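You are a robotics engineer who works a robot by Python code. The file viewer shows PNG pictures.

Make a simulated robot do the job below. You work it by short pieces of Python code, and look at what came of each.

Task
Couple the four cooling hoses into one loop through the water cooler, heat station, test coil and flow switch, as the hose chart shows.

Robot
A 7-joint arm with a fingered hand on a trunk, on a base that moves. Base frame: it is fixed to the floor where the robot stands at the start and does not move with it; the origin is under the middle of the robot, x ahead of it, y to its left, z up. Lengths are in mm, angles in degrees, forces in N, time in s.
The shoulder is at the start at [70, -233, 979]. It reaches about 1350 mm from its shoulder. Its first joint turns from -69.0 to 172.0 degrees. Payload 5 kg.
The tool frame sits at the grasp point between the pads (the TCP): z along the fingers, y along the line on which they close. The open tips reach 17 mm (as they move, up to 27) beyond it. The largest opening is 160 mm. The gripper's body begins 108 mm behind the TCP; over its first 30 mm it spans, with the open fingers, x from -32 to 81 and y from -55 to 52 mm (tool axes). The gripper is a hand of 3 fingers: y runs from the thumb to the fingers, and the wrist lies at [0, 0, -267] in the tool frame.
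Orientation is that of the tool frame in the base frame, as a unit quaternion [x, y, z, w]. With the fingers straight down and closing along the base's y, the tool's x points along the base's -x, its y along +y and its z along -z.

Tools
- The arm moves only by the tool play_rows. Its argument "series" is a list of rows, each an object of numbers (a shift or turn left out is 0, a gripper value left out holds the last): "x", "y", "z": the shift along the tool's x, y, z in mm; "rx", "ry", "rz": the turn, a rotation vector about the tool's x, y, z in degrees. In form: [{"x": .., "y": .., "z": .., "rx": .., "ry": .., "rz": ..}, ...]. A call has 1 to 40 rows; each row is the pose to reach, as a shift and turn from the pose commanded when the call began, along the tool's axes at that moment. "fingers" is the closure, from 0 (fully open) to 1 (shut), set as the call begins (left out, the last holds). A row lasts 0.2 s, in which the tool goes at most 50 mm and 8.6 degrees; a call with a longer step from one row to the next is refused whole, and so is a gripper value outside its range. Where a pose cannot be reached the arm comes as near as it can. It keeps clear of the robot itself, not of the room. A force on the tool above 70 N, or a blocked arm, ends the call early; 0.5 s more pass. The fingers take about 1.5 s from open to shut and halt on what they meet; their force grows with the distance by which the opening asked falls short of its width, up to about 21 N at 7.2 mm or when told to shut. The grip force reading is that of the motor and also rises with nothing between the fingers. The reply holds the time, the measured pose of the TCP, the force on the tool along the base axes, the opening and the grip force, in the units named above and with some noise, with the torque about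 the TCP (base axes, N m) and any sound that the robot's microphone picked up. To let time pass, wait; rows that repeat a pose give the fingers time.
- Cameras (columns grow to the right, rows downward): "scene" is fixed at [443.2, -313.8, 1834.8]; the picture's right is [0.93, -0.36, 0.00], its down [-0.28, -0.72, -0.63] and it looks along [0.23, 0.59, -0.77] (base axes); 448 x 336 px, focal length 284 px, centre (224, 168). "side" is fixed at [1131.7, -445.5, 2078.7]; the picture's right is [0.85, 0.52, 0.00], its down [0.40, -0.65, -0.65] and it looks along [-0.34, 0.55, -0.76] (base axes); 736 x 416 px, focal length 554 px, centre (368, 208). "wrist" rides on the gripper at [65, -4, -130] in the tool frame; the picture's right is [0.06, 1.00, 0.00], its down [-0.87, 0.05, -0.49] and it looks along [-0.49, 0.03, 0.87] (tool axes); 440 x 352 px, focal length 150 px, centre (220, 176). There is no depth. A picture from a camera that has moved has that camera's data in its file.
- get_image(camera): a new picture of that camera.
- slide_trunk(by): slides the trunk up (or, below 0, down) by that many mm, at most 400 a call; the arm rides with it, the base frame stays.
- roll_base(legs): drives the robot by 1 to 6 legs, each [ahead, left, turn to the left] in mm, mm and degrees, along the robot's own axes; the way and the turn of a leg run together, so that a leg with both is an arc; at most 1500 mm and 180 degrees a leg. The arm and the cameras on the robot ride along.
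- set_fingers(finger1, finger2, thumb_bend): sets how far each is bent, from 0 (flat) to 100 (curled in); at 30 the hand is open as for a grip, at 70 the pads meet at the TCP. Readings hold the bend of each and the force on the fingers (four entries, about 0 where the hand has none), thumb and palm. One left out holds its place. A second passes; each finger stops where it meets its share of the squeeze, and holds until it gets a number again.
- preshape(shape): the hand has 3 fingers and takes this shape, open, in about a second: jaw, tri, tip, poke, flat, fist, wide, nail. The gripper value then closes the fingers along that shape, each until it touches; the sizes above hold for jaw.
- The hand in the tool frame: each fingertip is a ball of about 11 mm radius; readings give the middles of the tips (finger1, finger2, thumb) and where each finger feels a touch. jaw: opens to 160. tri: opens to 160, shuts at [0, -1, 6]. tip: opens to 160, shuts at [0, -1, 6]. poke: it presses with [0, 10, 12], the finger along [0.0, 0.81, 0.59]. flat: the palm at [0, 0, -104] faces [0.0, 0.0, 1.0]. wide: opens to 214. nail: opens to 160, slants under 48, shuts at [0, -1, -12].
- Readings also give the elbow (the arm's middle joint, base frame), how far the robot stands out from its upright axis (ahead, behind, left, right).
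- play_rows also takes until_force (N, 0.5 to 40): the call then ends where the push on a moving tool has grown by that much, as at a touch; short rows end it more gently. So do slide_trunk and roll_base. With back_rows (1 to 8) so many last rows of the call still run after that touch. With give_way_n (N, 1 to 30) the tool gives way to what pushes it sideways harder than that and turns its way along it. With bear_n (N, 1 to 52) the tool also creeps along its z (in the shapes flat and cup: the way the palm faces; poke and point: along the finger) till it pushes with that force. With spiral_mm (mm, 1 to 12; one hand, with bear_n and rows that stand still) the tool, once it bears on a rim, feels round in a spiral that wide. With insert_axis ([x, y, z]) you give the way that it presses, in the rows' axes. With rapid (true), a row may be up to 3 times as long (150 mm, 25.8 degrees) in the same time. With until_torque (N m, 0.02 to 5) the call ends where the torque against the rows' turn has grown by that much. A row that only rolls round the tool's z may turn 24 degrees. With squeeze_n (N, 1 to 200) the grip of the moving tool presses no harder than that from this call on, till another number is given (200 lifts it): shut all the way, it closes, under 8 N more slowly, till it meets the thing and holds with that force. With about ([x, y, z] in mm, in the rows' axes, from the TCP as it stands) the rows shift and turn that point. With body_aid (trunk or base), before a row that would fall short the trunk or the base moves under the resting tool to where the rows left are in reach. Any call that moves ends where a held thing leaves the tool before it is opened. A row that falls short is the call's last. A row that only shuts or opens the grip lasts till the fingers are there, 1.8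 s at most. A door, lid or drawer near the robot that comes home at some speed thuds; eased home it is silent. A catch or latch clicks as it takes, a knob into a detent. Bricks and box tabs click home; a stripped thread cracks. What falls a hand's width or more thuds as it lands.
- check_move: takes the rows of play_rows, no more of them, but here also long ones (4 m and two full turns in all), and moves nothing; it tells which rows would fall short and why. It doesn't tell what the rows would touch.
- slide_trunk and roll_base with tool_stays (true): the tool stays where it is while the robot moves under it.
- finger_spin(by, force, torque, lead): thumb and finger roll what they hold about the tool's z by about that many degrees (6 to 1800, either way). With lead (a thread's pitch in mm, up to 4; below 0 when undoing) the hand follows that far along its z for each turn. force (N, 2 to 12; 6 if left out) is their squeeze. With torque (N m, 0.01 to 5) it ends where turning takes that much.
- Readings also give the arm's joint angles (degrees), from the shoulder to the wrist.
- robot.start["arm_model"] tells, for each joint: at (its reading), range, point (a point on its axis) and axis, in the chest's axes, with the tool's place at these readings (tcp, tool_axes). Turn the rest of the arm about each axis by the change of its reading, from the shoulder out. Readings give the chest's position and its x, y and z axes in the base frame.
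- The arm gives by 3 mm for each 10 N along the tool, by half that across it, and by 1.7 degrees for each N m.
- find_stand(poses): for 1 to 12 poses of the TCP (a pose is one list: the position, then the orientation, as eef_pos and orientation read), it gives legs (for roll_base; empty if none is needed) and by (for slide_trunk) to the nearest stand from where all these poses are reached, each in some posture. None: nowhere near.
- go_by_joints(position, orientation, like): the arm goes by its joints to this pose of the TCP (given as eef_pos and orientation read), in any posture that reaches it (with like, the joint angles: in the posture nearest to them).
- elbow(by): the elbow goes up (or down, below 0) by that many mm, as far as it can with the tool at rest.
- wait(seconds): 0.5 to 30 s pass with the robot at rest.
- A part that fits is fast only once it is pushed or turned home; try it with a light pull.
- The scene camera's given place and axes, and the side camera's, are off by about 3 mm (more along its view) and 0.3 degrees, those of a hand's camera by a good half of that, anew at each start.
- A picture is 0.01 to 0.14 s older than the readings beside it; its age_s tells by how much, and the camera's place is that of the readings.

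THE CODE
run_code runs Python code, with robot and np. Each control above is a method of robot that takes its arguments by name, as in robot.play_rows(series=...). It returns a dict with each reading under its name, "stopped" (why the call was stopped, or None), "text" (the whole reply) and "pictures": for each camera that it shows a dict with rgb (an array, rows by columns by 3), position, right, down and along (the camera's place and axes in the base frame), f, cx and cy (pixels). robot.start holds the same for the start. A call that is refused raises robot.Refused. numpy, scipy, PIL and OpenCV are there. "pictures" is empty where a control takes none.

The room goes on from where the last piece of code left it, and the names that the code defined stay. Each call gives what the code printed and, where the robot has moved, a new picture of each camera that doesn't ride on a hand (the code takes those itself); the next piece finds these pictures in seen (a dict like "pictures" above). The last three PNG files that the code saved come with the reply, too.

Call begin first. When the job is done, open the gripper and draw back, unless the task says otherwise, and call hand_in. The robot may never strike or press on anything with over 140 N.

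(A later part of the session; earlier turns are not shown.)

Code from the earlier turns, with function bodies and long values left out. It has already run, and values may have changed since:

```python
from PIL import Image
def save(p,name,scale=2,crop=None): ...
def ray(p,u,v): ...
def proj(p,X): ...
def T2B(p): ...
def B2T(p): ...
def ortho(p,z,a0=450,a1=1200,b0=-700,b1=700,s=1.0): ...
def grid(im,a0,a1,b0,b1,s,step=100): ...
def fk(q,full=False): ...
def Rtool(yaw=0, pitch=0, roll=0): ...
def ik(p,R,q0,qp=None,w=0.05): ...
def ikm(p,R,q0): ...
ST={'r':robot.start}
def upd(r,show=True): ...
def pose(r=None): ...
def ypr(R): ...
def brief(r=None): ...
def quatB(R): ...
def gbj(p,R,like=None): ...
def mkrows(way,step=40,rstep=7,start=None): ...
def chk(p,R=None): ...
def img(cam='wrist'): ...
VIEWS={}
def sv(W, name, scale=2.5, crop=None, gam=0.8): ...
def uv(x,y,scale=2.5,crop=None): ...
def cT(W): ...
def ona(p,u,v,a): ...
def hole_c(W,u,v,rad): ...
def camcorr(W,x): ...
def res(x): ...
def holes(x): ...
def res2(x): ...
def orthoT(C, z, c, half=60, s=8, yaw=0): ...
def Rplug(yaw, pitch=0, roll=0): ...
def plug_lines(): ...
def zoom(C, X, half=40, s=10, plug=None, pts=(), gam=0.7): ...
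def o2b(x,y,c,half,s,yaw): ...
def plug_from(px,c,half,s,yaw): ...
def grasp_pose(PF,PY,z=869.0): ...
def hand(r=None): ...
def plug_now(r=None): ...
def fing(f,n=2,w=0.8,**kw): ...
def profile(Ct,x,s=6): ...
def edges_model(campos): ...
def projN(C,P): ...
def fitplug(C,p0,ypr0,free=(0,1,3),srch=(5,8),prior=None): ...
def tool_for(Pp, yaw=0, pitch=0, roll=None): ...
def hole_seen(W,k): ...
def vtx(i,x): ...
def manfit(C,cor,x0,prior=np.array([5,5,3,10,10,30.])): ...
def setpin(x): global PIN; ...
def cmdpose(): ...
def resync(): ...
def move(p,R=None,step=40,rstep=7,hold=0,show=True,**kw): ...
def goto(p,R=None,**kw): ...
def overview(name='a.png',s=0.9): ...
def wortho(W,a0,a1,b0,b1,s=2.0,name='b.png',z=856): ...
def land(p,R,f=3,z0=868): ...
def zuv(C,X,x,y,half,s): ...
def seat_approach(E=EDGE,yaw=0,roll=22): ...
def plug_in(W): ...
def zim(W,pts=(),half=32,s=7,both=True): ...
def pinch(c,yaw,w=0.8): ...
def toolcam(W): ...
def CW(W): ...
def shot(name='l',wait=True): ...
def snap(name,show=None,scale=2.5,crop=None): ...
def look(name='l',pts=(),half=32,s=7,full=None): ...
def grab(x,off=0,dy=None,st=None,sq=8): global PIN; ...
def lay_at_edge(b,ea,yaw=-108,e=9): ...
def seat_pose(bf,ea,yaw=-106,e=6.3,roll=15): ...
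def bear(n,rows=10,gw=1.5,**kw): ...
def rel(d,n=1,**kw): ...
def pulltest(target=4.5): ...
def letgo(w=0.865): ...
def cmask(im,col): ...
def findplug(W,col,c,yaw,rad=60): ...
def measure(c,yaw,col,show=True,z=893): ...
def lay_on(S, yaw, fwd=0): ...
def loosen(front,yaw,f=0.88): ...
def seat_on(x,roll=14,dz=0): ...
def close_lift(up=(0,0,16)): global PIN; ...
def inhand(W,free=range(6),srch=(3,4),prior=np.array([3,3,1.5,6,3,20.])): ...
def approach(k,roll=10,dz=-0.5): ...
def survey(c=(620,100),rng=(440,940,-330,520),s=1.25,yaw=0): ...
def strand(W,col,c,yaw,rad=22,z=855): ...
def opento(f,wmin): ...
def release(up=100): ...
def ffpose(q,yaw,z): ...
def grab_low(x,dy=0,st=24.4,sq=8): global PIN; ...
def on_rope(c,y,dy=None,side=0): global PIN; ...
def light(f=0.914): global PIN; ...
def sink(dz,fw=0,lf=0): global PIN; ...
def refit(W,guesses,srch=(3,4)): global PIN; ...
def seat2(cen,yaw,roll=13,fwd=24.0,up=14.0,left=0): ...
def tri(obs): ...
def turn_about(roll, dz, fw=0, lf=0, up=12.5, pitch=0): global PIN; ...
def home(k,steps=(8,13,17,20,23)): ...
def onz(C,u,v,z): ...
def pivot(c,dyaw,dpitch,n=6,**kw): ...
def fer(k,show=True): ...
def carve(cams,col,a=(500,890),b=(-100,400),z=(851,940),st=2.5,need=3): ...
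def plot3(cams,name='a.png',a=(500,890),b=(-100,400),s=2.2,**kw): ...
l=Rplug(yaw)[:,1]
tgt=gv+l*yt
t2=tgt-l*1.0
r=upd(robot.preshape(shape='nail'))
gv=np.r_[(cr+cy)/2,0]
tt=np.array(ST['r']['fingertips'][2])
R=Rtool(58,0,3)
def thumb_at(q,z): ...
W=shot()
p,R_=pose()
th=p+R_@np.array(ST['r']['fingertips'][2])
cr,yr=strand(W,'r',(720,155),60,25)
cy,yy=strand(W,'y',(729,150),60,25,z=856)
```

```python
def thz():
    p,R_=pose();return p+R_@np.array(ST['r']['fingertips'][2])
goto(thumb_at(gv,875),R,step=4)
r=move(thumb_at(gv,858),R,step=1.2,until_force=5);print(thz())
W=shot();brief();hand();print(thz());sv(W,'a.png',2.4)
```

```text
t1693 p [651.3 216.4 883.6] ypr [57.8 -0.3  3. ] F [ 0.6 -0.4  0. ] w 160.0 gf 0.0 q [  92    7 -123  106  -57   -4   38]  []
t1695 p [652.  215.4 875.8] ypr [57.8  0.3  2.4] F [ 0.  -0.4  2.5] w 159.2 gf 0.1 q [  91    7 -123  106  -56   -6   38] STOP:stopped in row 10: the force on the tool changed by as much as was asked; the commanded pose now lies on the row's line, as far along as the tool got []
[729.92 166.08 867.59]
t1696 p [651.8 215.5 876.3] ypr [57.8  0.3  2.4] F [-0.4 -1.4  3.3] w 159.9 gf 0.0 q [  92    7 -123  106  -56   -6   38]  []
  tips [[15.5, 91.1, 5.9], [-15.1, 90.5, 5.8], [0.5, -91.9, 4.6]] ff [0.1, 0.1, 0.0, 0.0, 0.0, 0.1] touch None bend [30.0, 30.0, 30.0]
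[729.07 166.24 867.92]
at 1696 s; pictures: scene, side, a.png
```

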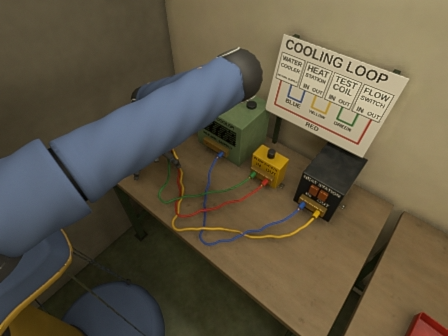

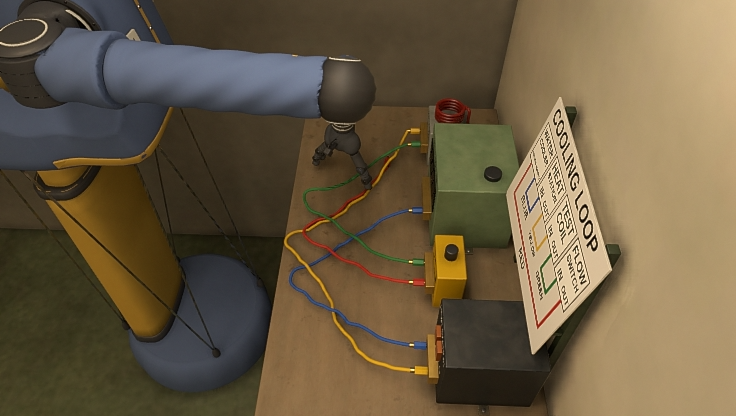

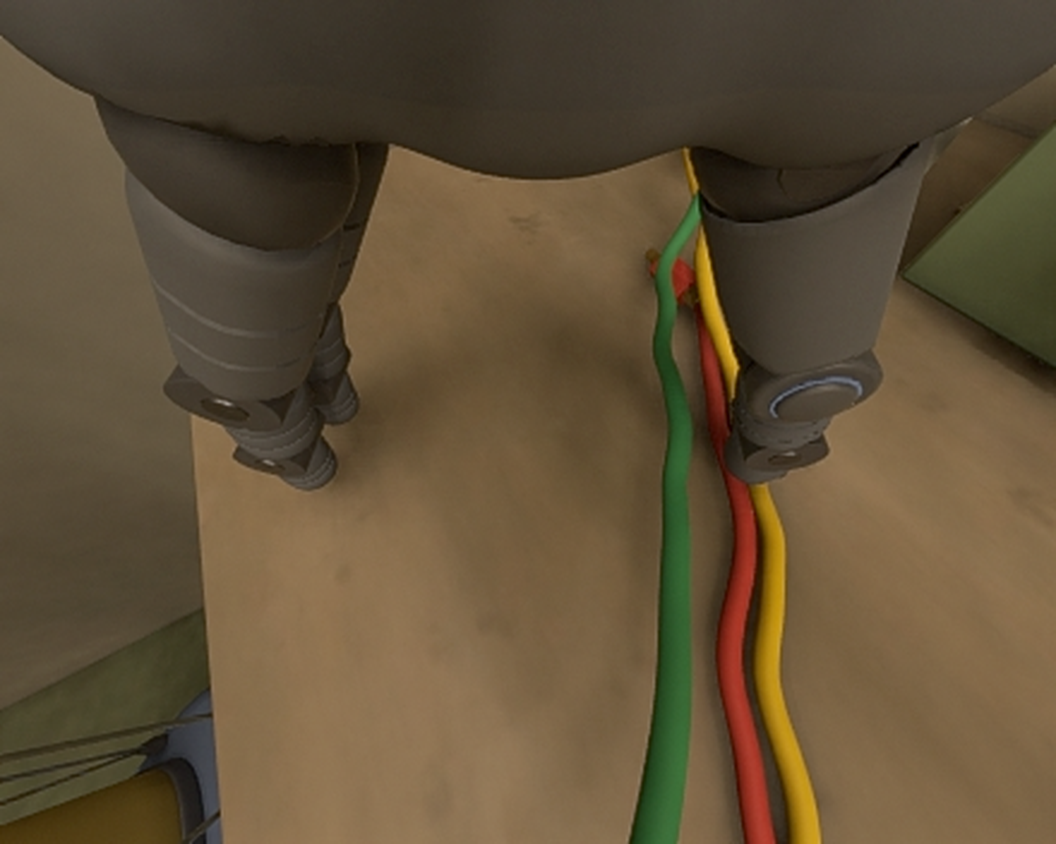

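```python
rows=[dict(y=v) for v in (0,-2,-4,-4,-1,2,3,0,-3,-6,-6,-3,0,0,-2,-4)]
r=upd(robot.play_rows(series=rows,bear_n=5));resync();print(thz())
W=shot();brief();hand();print(thz());sv(W,'a.png',2.4)
```

```text
t1699 p [654.8 214.9 876.7] ypr [57.6  0.4  2.3] F [-2.6  1.   5.6] w 159.2 gf 0.1 q [  91    7 -123  105  -57   -6   37]  []
[731.91 165.41 868.44]
t1700 p [654.8 214.9 876.6] ypr [57.7  0.4  2.1] F [-3.5  0.2  5.8] w 159.7 gf 0.2 q [  91    7 -123  106  -57   -6   37]  []
  tips [[15.5, 91.1, 5.9], [-15.1, 90.5, 5.8], [0.5, -91.9, 4.6]] ff [0.0, 0.0, 0.1, 0.0, 0.1, 0.0] touch None bend [30.0, 30.0, 30.0]
[732.  165.5 868.6]
at 1700 s; pictures: scene, side, a.png
```

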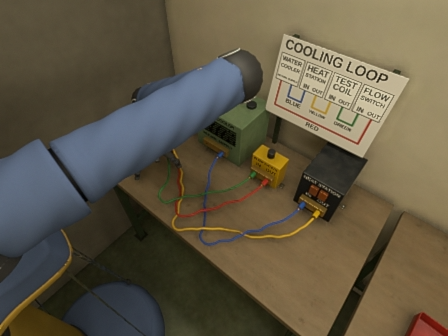

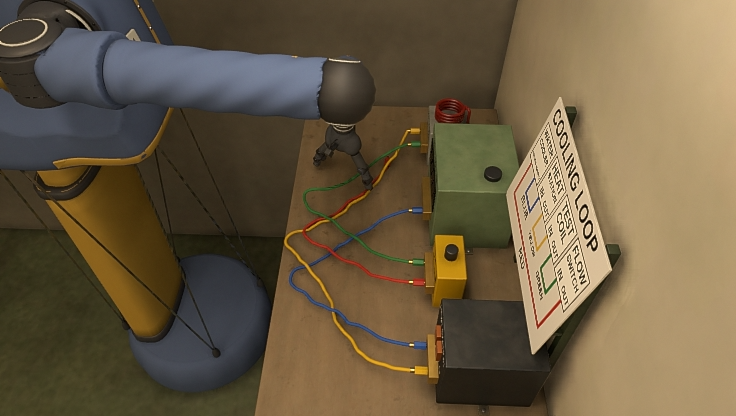

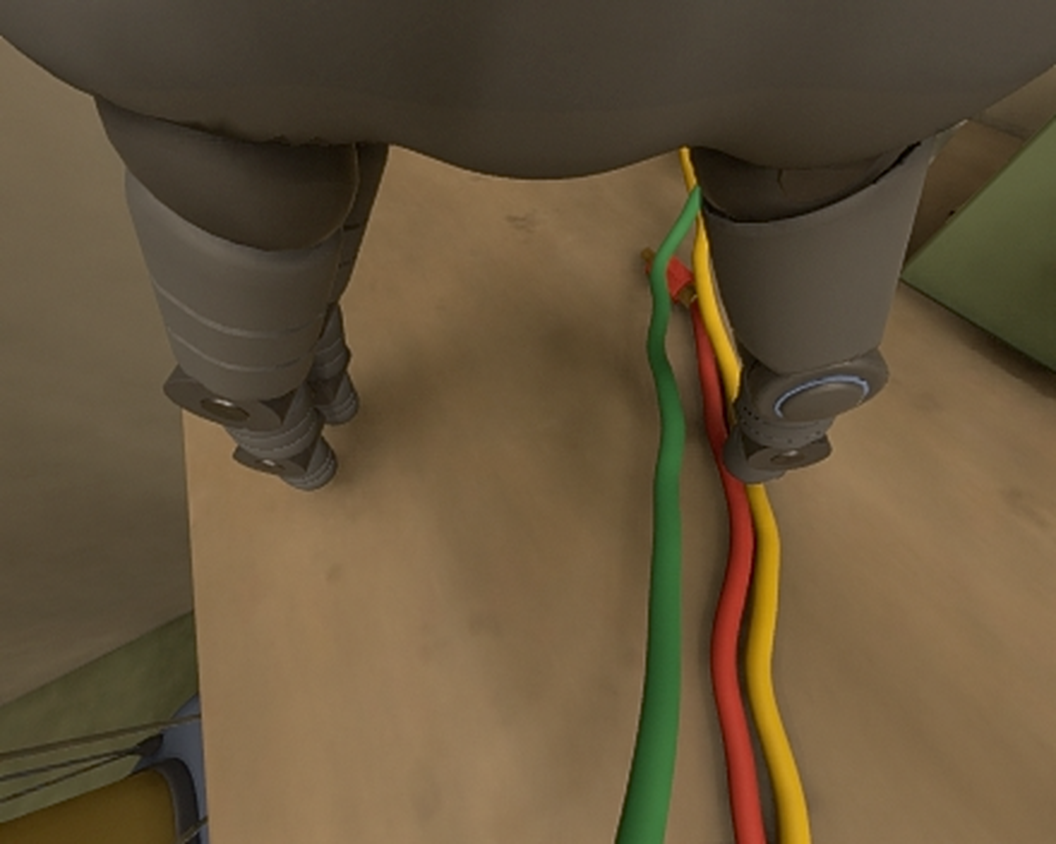

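```python
rows=[dict(y=v) for v in (0,0,-2,-4,-6,-8,-10,-12,-14,-16,-18,-20)]
r=upd(robot.play_rows(series=rows,bear_n=2.5));resync();print(thz())
W=shot();brief();hand();print(thz());sv(W,'a.png',2.4)
```

```text
t1703 p [673.  205.  876.9] ypr [58.   0.3  2.4] F [-0.8  2.1  2.5] w 159.7 gf 0.0 q [  92    8 -123  104  -56   -5   35]  []
[750.43 156.09 868.39]
t1703 p [673.  205.  876.7] ypr [58.   0.3  2.4] F [-0.8  2.   3.2] w 159.6 gf 0.0 q [  92    8 -123  104  -56   -5   34]  []
  tips [[15.5, 91.1, 5.9], [-15.1, 90.5, 5.8], [0.5, -91.9, 4.6]] ff [0.0, 0.1, 0.0, 0.0, 0.0, 0.0] touch None bend [30.0, 30.0, 30.0]
[750.43 156.09 868.19]
at 1703 s; pictures: scene, side, a.png
```

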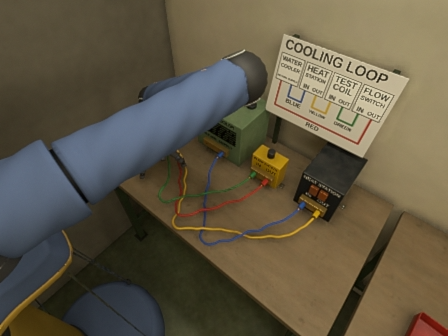

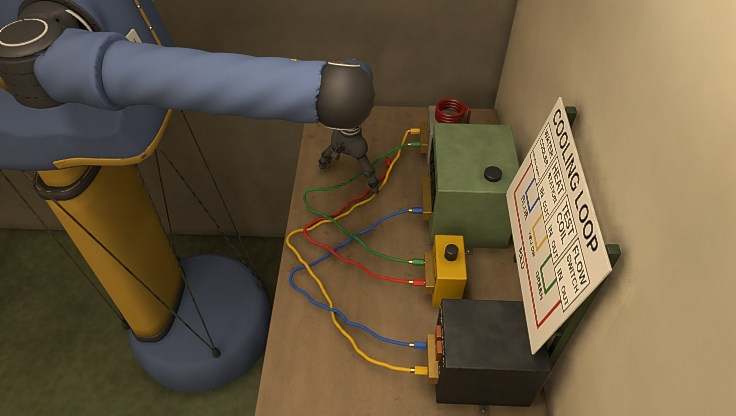

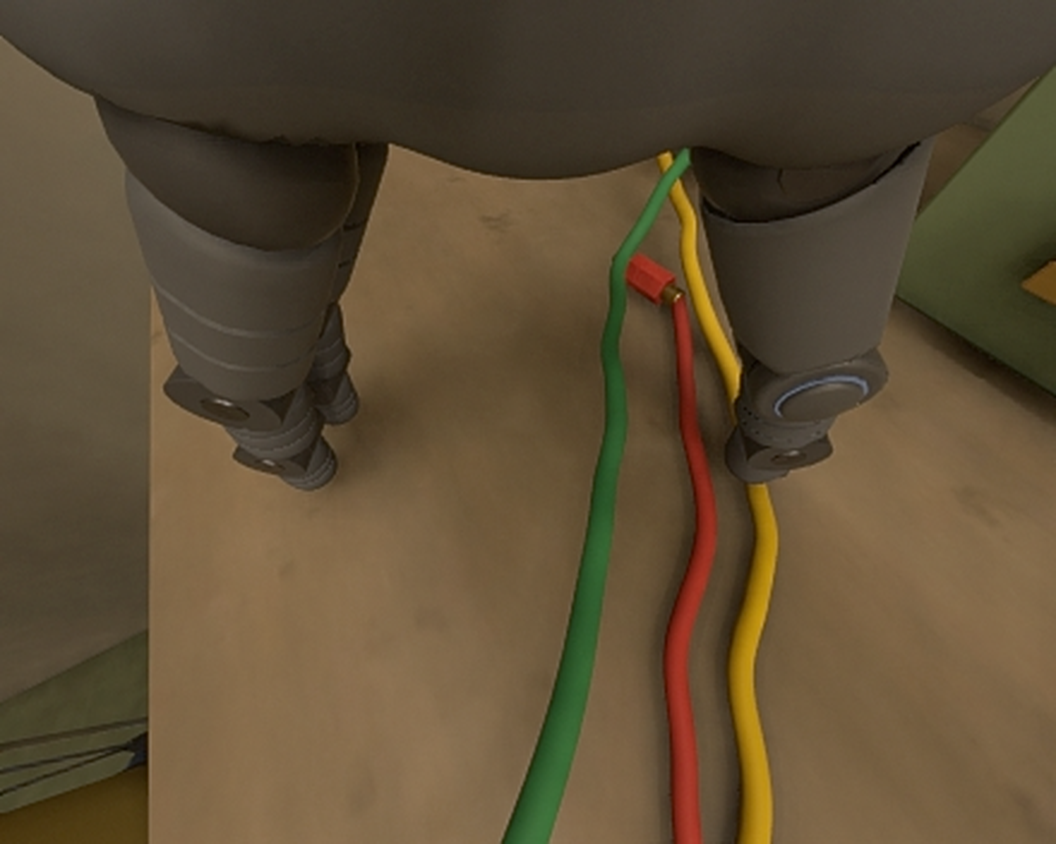

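```python
rows=[dict(y=-2.5*i) for i in range(0,16)]
r=upd(robot.play_rows(series=rows,bear_n=2.5));resync();print(thz())
W=shot();hand();sv(W,'a.png',2.0)
p,R_=pose();move(p+[0,0,10],R_,step=3,show=False);move([p[0],p[1],965],R_,step=20)
goto([745,185,960],Rtool(55,0,0));W=shot('o4');wortho(W,600,880,20,340,3.2,z=855)
```

```text
t1707 p [703.2 186.  877.2] ypr [58.5  0.5  2.5] F [-0.2  4.4  4.9] w 159.2 gf 0.1 q [  92   10 -123  102  -56   -3   30]  []
[781.24 138.94 868.08]
  tips [[15.5, 91.1, 5.9], [-15.1, 90.5, 5.8], [0.4, -92.9, 5.4]] ff [0.0, 0.1, 0.0, 0.0, 0.0, 0.0] touch None bend [30.0, 30.0, 28.0]
t1710 p [705.3 186.1 962.6] ypr [58.3  0.4  2.6] F [-0.1 -0.5  0. ] w 160.2 gf 0.0 q [  97   12 -119  106  -60    1   33]  []
t1711 p [744.9 186.9 962.3] ypr [55.1 -0.1  0.2] F [-0.3 -0.3 -0.1] w 160.2 gf 0.0 q [  97   11 -119  101  -61    1   33]  []
at 1712 s; pictures: scene, side, a.png, b.png
```

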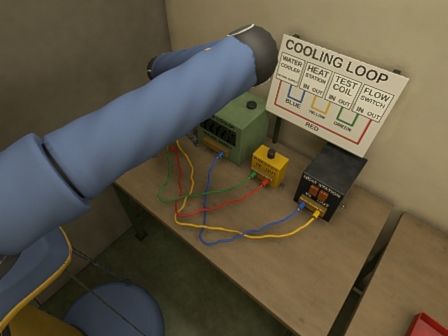

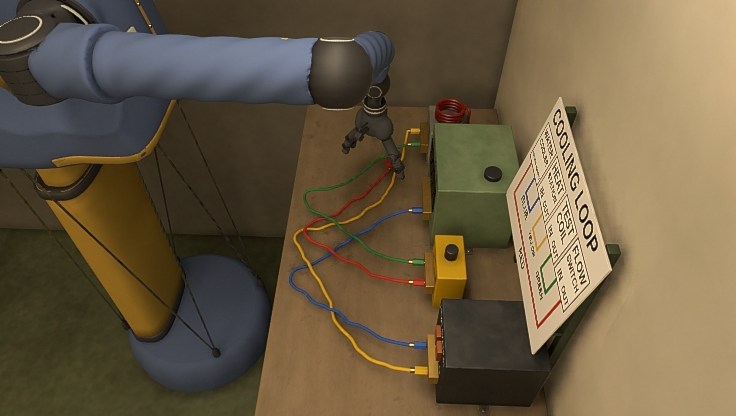

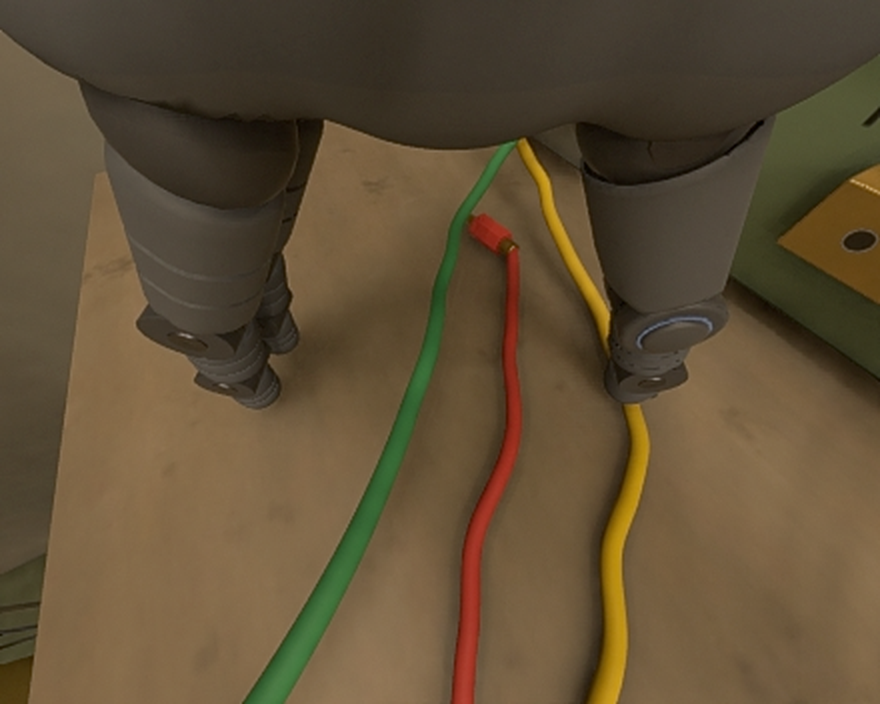

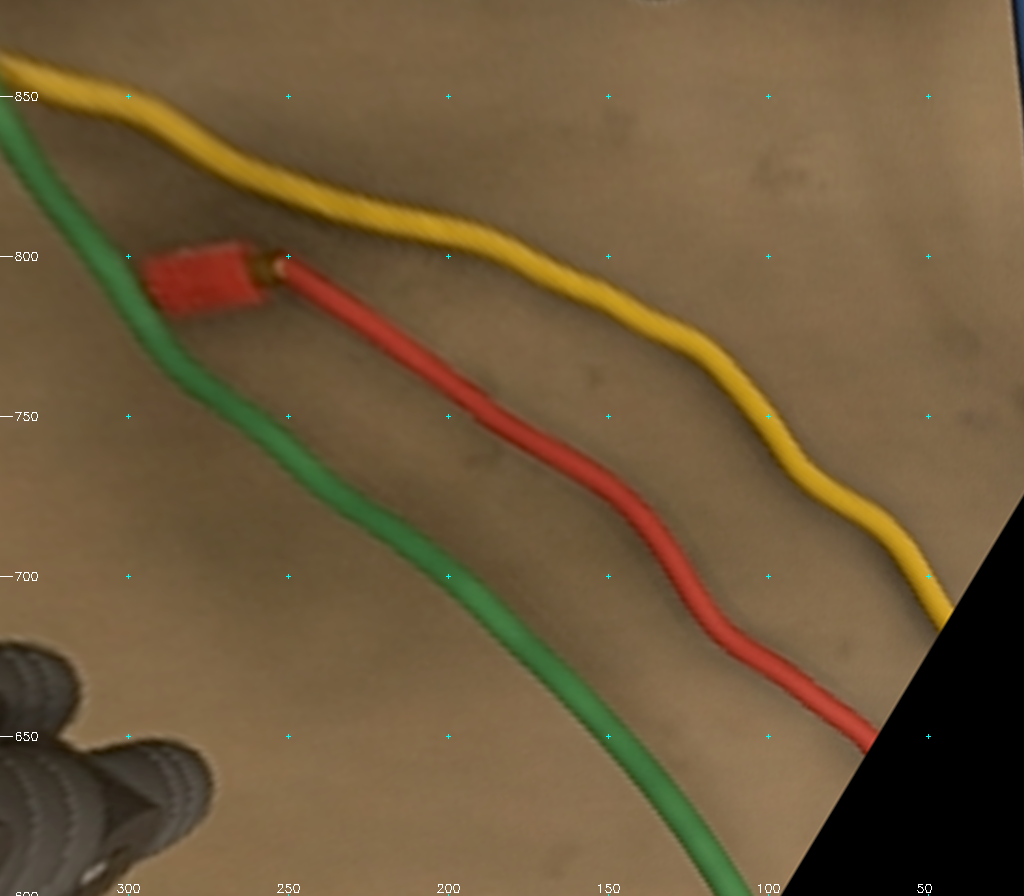

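```python
Ct=toolcam(W)
def ray(x,y,s=2.4):
    u=440-x/s;v=352-y/s
    return Ct['along']+Ct['right']*(u-Ct['cx'])/Ct['f']+Ct['down']*(v-Ct['cy'])/Ct['f']
for n,(x,y),X in (('f DIP',(405,470),27),('f PIP',(270,415),29),('t DIP',(654,446),12),('t PIP',(790,403),14),('f tip',(485,455),15),('t tip',(577,422),0)):
    d=ray(x,y);print(n,Ct['position']+d*(X-Ct['position'][0])/d[0])
ims=[]
for k in ('sd_nail','sd_jaw','sd_tip'):
    v=VIEWS[k];print(k,np.asarray(v['rgb']).shape)
ims=[np.asarray(VIEWS[k]['rgb'])[::-1,::-1].astype(np.uint8) for k in ('sh_nail','sh_jaw','sh_tip')]
Image.fromarray(np.hstack(ims)).save('a.png')
```

```text
f DIP [ 27.    37.56 -31.62]
f PIP [ 29.    56.4  -64.85]
t DIP [ 12.   -38.51 -27.19]
t PIP [ 14.   -61.31 -58.27]
f tip [ 15.    16.53 -18.87]
t tip [  0.   -14.87 -18.95]
sd_nail (416, 736, 3)
sd_jaw (416, 736, 3)
sd_tip (416, 736, 3)
at 1712 s; pictures: a.png
```

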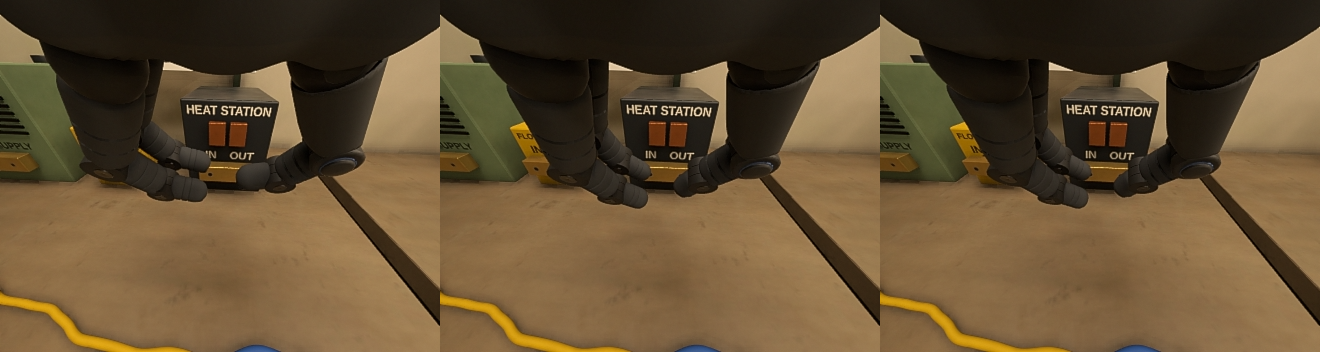

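```python
cr,yr=strand(W,'r',(760,200),56,20)
yaw=yr;f=Rplug(yaw)[:,0];l=Rplug(yaw)[:,1];R=Rtool(yaw,0,0.5);tgt=np.r_[cr,0]
fing(0.9,w=1.0);brief()
goto([*(tgt-l*22)[:2],925],R,step=15)
goto([*(tgt-l*22)[:2],870],R,step=5,until_force=3)
goto([*tgt[:2],866],R,step=4,until_force=3)
r=move([*tgt[:2],843],R,step=1.5,until_force=3);hand()
W=shot();brief();sv(W,'a.png',2.4)
```

```text
strand [757.5  202.17] yaw 53.3 width 7.1 n 1118
t1716 p [744.7 186.9 962.4] ypr [55.1 -0.1  0.2] F [-0.   0.1  0.1] w 15.7 gf 0.1 q [  97   11 -119  101  -61    1   33]  []
t1718 p [774.9 188.1 924.1] ypr [53.  -0.2  0.5] F [-1.1  0.1 -0.3] w 15.7 gf 0.2 q [  94    9 -121   95  -60    2   31]  []
t1721 p [774.7 188.9 869.7] ypr [53.1 -0.4  0.6] F [ 0.1  0.5 -0.1] w 15.7 gf 0.0 q [  90    8 -123   91  -57    0   29]  []
t1723 p [757.5 201.3 864.5] ypr [53.4 -0.   0.3] F [-0.4  0.   0.6] w 15.7 gf 0.0 q [  90    7 -123   93  -57   -2   31]  []
t1726 p [756.9 201.5 850.9] ypr [53.3 -0.   0.3] F [ 0.7 -1.3  1.2] w 15.8 gf 0.0 q [  89    7 -123   92  -57   -2   30] STOP:stopped in row 13: the force on the tool changed by as much as was asked; the commanded pose now lies on the row's line, as far along as the tool got []
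  tips [[14.6, 19.0, -11.1], [-14.8, 18.6, -11.2], [0.0, -19.8, -12.9]] ff [0.0, 0.0, 0.1, 0.0, 0.0, 0.0] touch None bend [71.0, 71.0, 57.0]
t1726 p [756.8 201.4 850.9] ypr [53.3 -0.   0.3] F [ 0.7 -0.6  2.3] w 15.8 gf 0.0 q [  89    7 -123   92  -57   -2   30]  []
at 1726 s; pictures: scene, side, a.png
```

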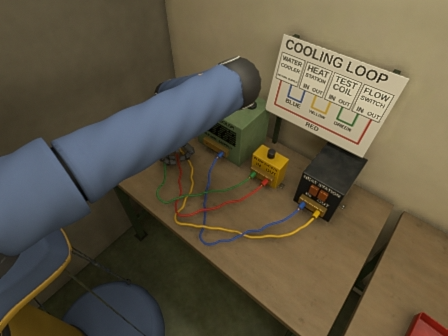

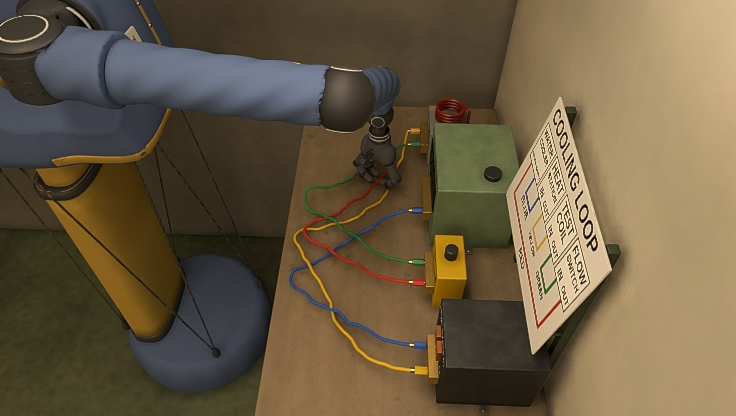

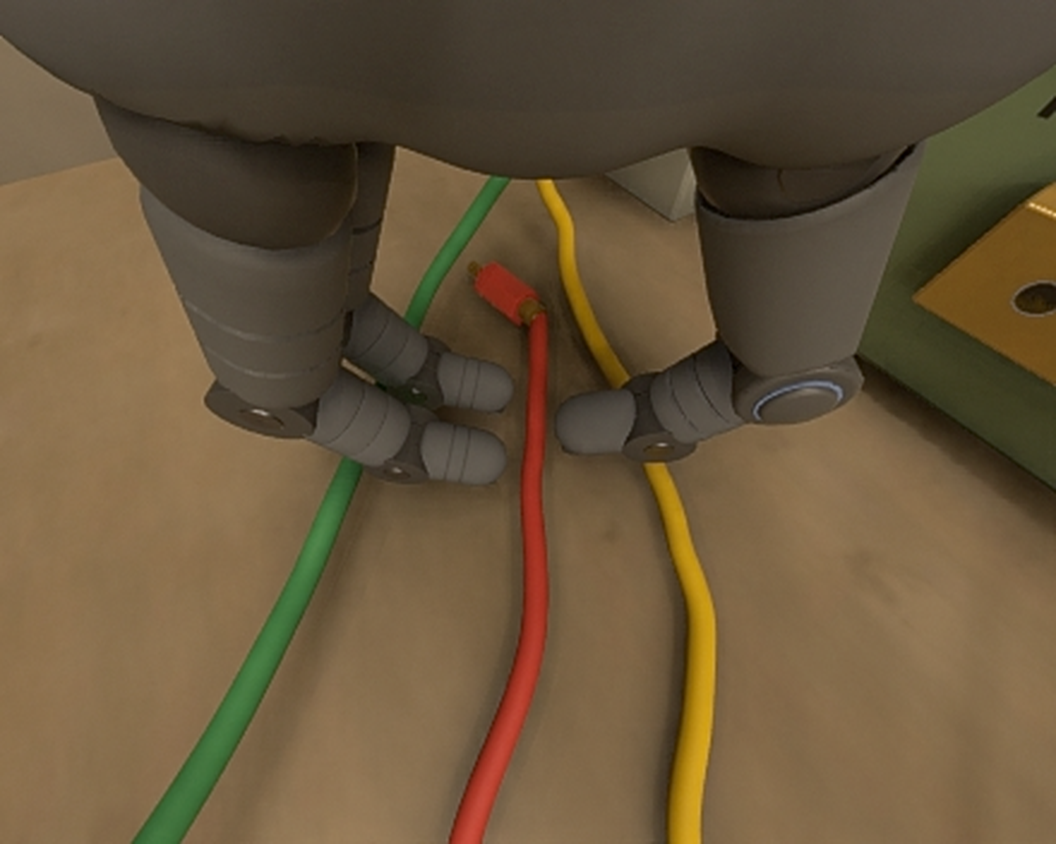

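```python
r=upd(robot.play_rows(series=[{}]*6,fingers=1.0,squeeze_n=6,bear_n=3));resync();hand()
p,R=pose();move(p+[0,0,4],R,step=2,show=False)
W=shot();sv(W,'a.png',2.0)
p,R=cmdpose();move(p-f*30+[0,0,1],R,step=4)
W=shot();hand();sv(W,'b.png',2.0)
```

```text
t1728 p [756.8 201.3 851.2] ypr [53.3 -0.   0.3] F [ 0.2 -0.1  3.6] w 0.0 gf 5.7 q [  89    7 -123   92  -57   -2   30]  []
  tips [[15.0, 8.5, -11.3], [-14.8, 8.8, -11.3], [-0.4, -15.5, -12.4]] ff [0.0, 0.1, 0.1, 0.0, 0.0, 0.0] touch None bend [75.0, 75.0, 60.0]
t1732 p [739.8 179.2 853.9] ypr [53.3  0.1  0.4] F [ 0.4  1.1 -0.4] w 0.0 gf 6.8 q [  89   10 -123   96  -57   -4   31]  []
  tips [[15.0, 8.5, -11.3], [-15.4, 9.3, -11.0], [-0.1, -14.1, -12.5]] ff [0.0, 0.1, 0.0, 0.1, 0.0, 0.1] touch None bend [75.0, 74.0, 61.0]
at 1732 s; pictures: scene, side, a.png, b.png
```

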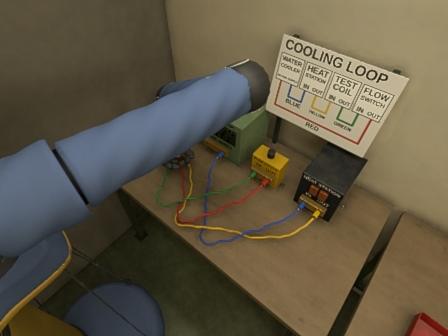

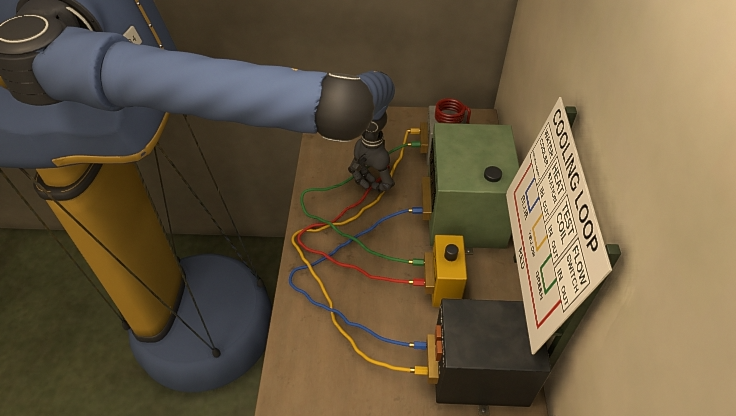

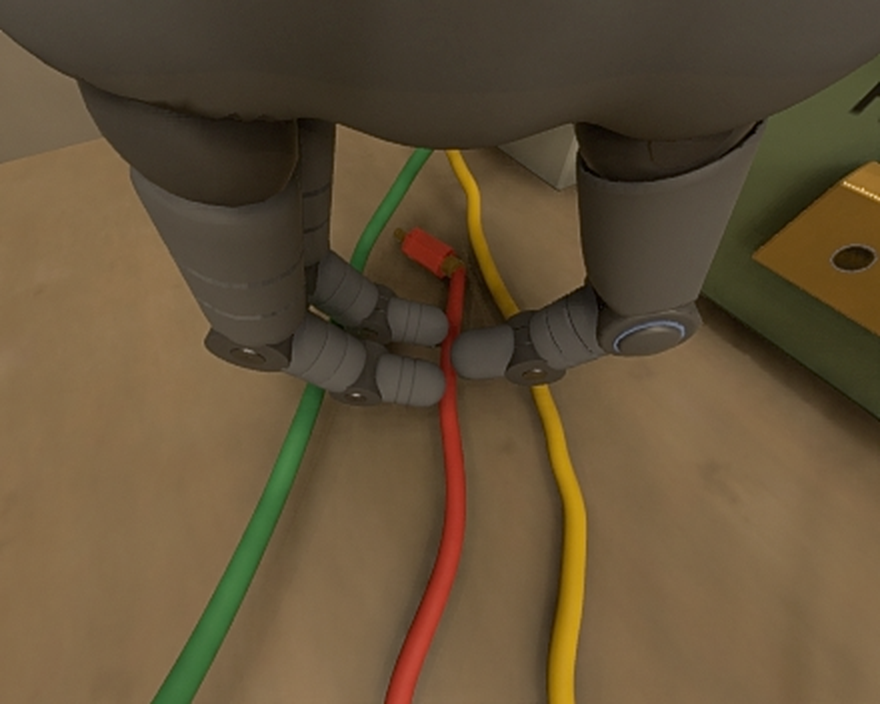

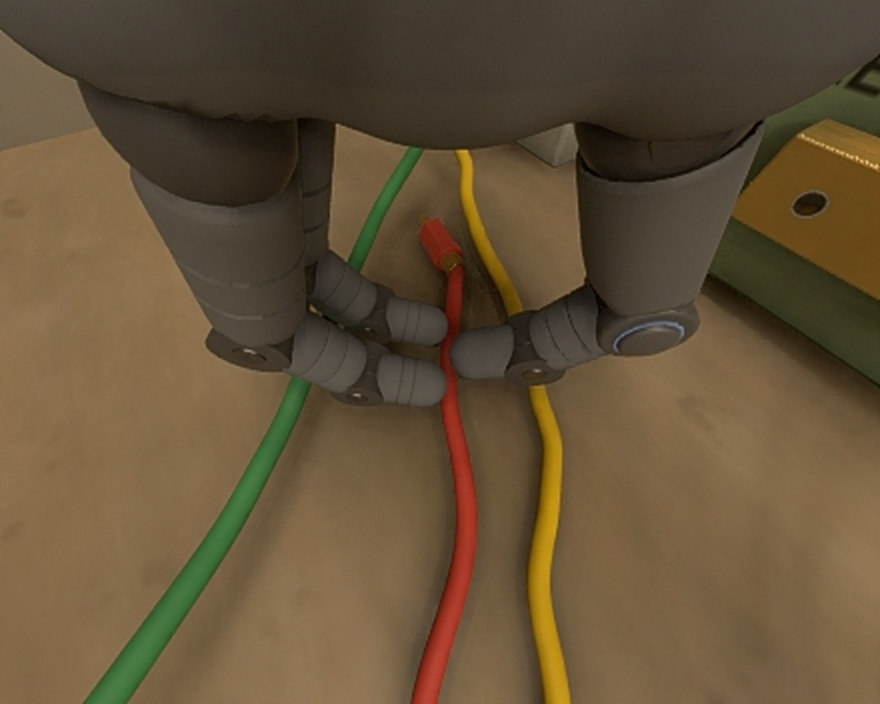

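```python
p,R=cmdpose();move(p-f*45+l*14+[0,0,1],R,step=4)
W=shot();hand();sv(W,'a.png',2.0);wortho(W,640,860,60,320,3.2,z=857)
```

```text
t1735 p [700.  149.7 857.3] ypr [53.3  0.1  0.4] F [ 1.2 -0.2 -0.5] w 0.0 gf 5.6 q [  90   13 -124  102  -57   -7   34]  []
  tips [[15.0, 8.5, -11.3], [-15.4, 9.3, -11.0], [-0.1, -14.1, -12.5]] ff [0.0, 0.1, 0.0, 0.0, 0.0, 0.0] touch None bend [75.0, 74.0, 61.0]
at 1735 s; pictures: scene, side, a.png, b.png
```

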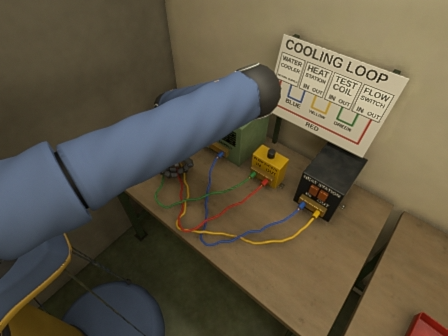

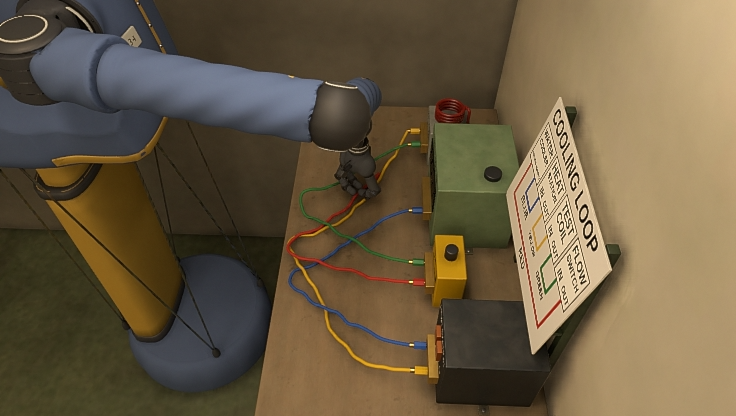

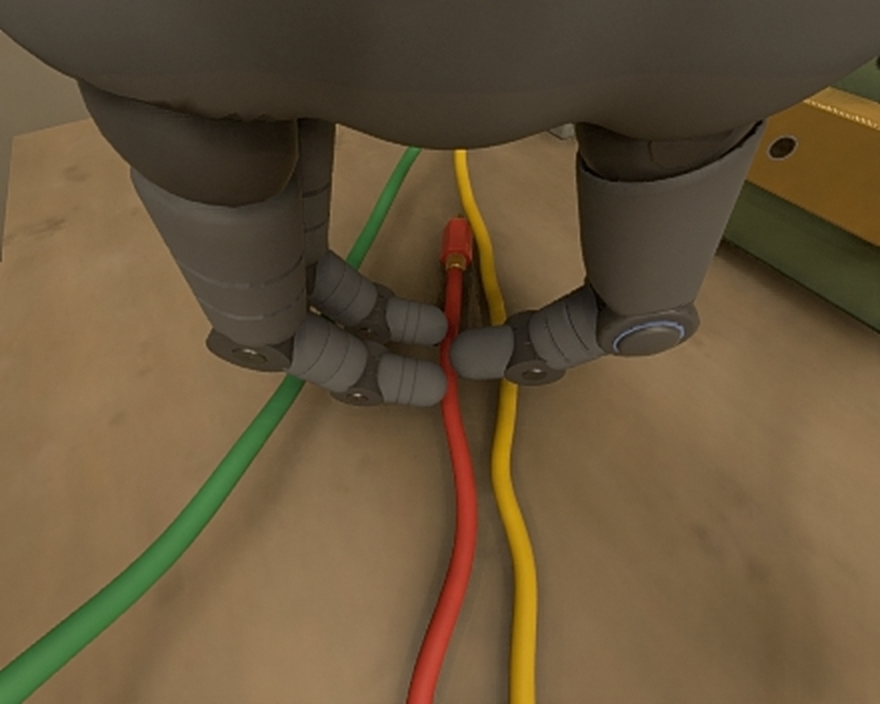

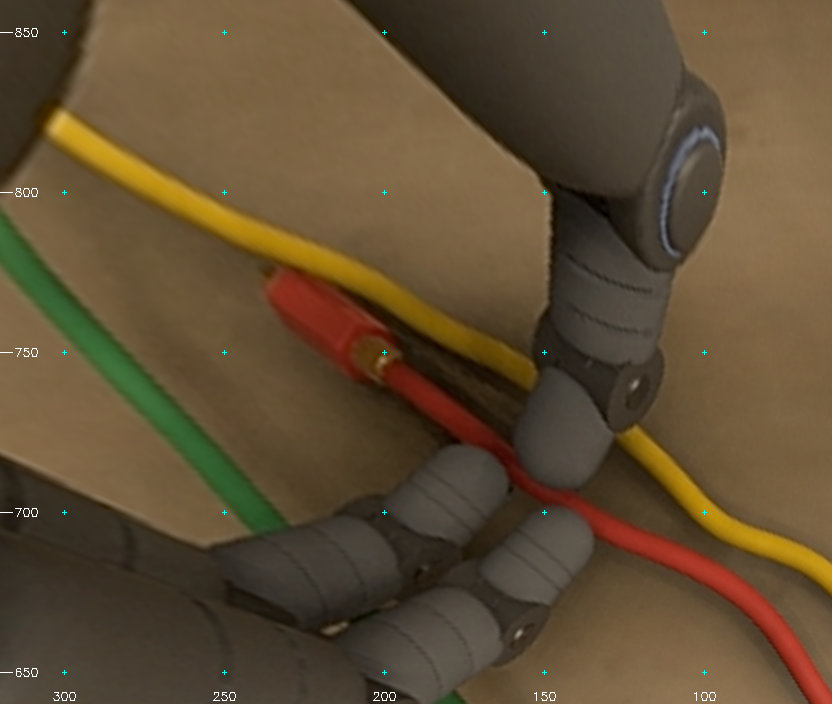

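```python
p,R=cmdpose();move([p[0],p[1],853],R,step=1.5,until_force=2.5)
upd(robot.play_rows(series=[{}]*2,fingers=0.9,squeeze_n=12),False);opento(0.9,14)
p,R=pose();resync();move(p+[0,0,22],R,step=5,show=False);move(p+[0,0,45]-l*20,R,step=8,show=False);move(p+[0,0,115]-l*20,R,step=20,show=False)
goto([735,170,965],Rtool(55,0,0));fing(0.0,w=0.8);W=shot('o4');wortho(W,560,880,-20,340,3.0,z=855)
```

```text
t1736 p [700.4 149.6 852.9] ypr [53.3  0.1  0.4] F [ 0.7  1.4 -0.3] w 0.0 gf 6.1 q [  89   13 -124  102  -56   -8   34]  []
t1745 p [734.9 172.  965.6] ypr [54.9 -0.   0. ] F [-0.2 -0.2 -0.7] w 16.5 gf 0.0 q [  96   12 -119  103  -62   -1   34]  []
at 1748 s; pictures: scene, side, b.png
```

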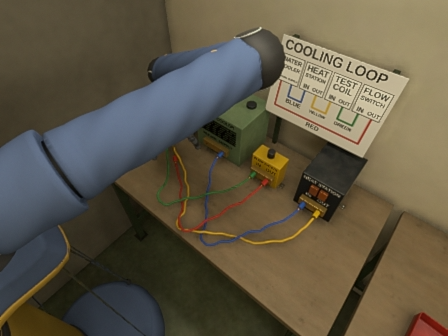

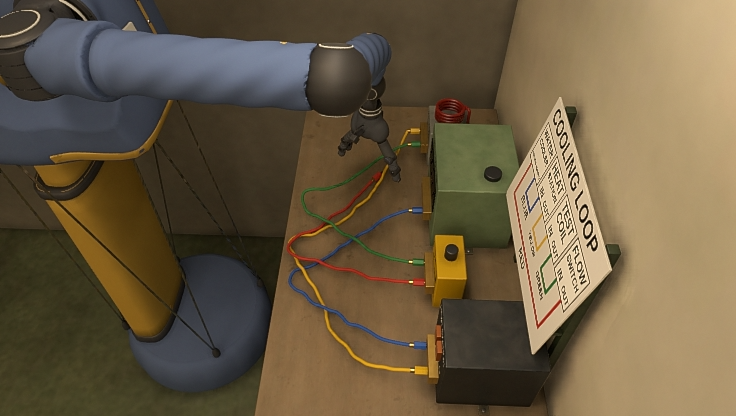

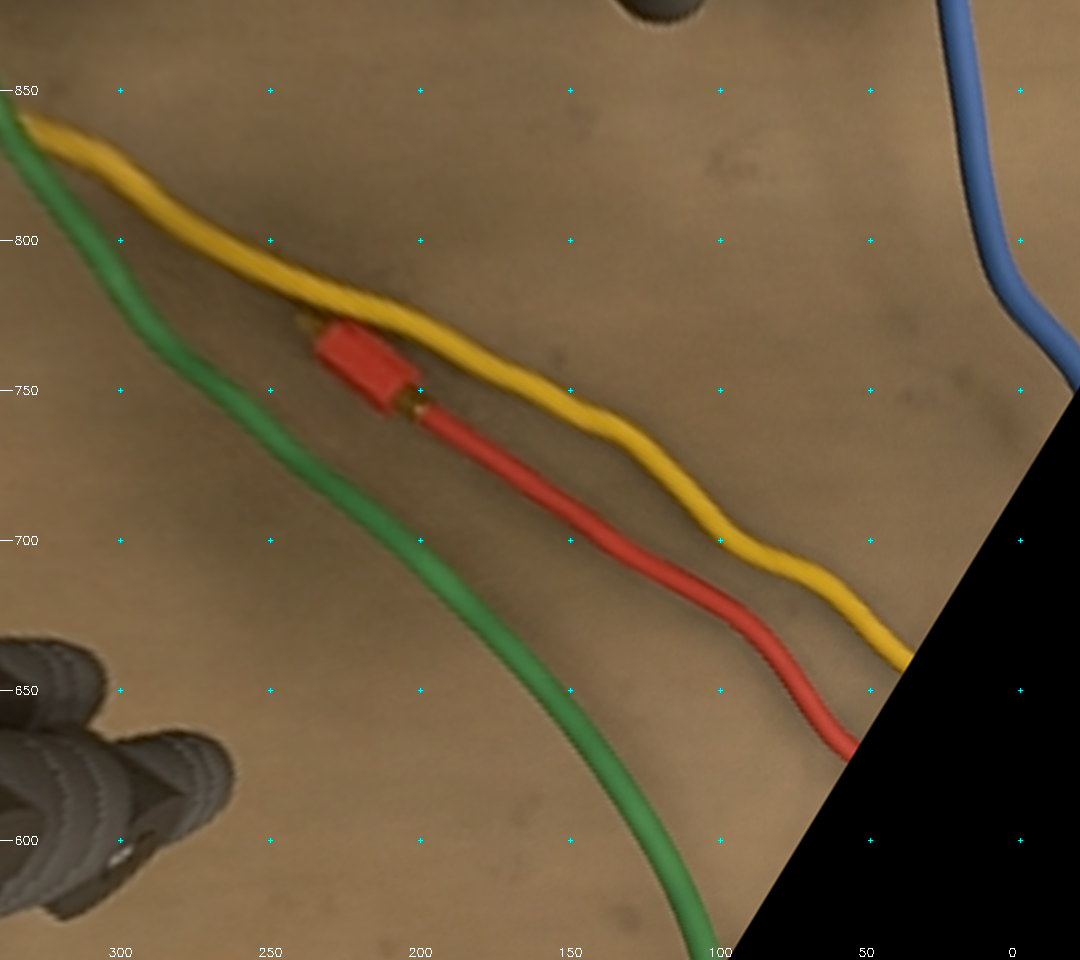

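```python
cy,yy=strand(W,'y',(752,168),60,18,z=856);yaw=60;f=Rplug(yaw)[:,0];l=Rplug(yaw)[:,1];R=Rtool(yaw,0,3)
q=np.r_[cy,0]+l*14.5;print(q)
tt=np.array(ST['r']['fingertips'][2])
goto(thumb_at(q,965),R,step=15)
goto(thumb_at(q,876),R,step=8,until_force=3)
r=move(thumb_at(q,858),R,step=1.2,until_force=3);print(thz())
z0=thz()[2]
if z0<864:
    p,R_=pose();resync();move(p+[0,0,1.2],R_,show=False)
    r=move(p+[0,0,1.2]-l*68+f*0,R_,step=3,until_force=6);print(thz())
W=shot();sv(W,'a.png',2.0)
```

```text
strand [751.49 168.12] yaw 63.3 width 9.5 n 1354
[738.93 175.37   0.  ]
t1751 p [658.3 222.4 972.9] ypr [59.9  0.1  3.1] F [-1.  -0.1 -1.5] w 160.0 gf 0.1 q [  94    9 -116  108  -63   -2   36]  []
t1755 p [660.2 222.1 884.9] ypr [59.9  0.1  3. ] F [-0.4  0.1 -0.4] w 160.0 gf 0.1 q [  88    8 -120  102  -59   -6   32]  []
t1758 p [661.9 221.7 874.9] ypr [60.   0.1  2.6] F [-0.4  0.6  1.1] w 160.0 gf 0.1 q [  87    8 -121  102  -59   -7   32] STOP:stopped in row 12: the force on the tool changed by as much as was asked; the commanded pose now lies on the row's line, as far along as the tool got []
[741.15 175.44 866.04]
at 1759 s; pictures: scene, side, a.png
```

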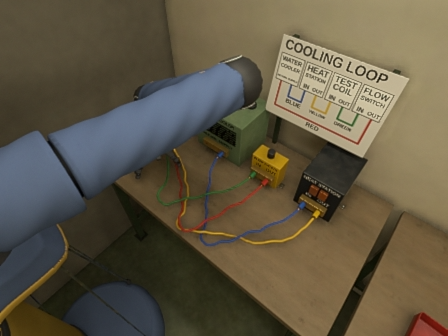

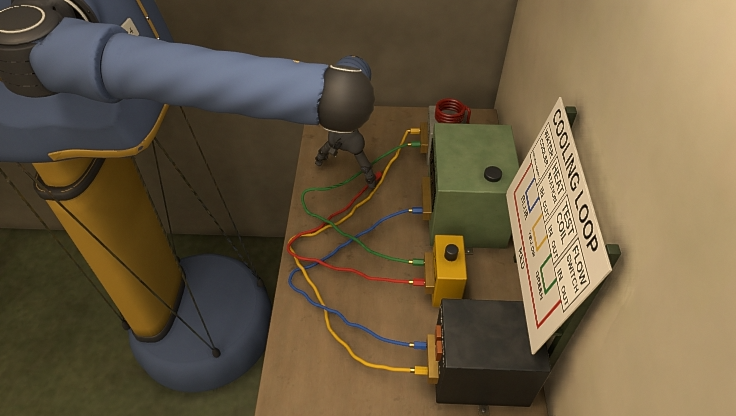

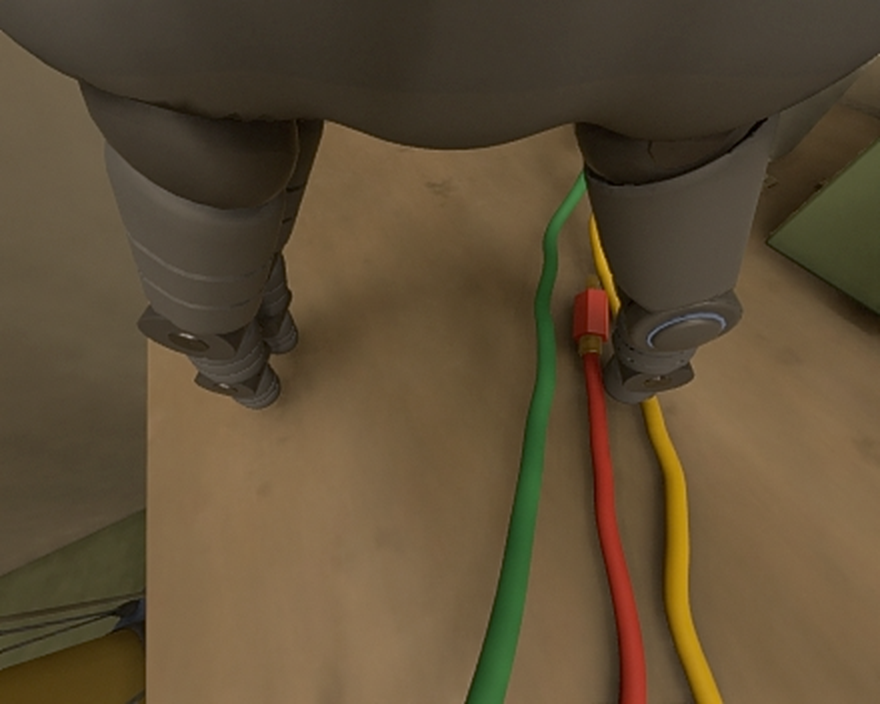

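```python
rows=[dict(y=-2.5*i) for i in range(0,25)]
r=upd(robot.play_rows(series=rows,bear_n=2.0));resync();print(thz())
W=shot();sv(W,'a.png',2.0)
p,R_=pose();move(p+[0,0,12],R_,step=3,show=False);move([p[0],p[1],965],R_,step=20)
goto([745,185,960],Rtool(55,0,0));W=shot('o4');wortho(W,600,880,20,340,3.2,z=855)
```

```text
t1764 p [711.9 193.6 875.4] ypr [60.8  0.1  2.8] F [-0.8  4.6  3.6] w 159.9 gf 0.0 q [  88   10 -121   97  -58   -4   25]  []
[791.82 148.49 866.15]
t1768 p [713.  193.7 963.7] ypr [60.5 -0.   2.8] F [ 0.1 -1.   0.2] w 160.1 gf 0.0 q [  93   12 -116  103  -63    0   28]  []
t1770 p [744.3 184.6 960.2] ypr [54.8  0.  -0.2] F [-0.4  0.2  0.1] w 160.1 gf 0.1 q [  93   11 -116  100  -64   -2   32]  []
at 1770 s; pictures: scene, side, a.png, b.png
```

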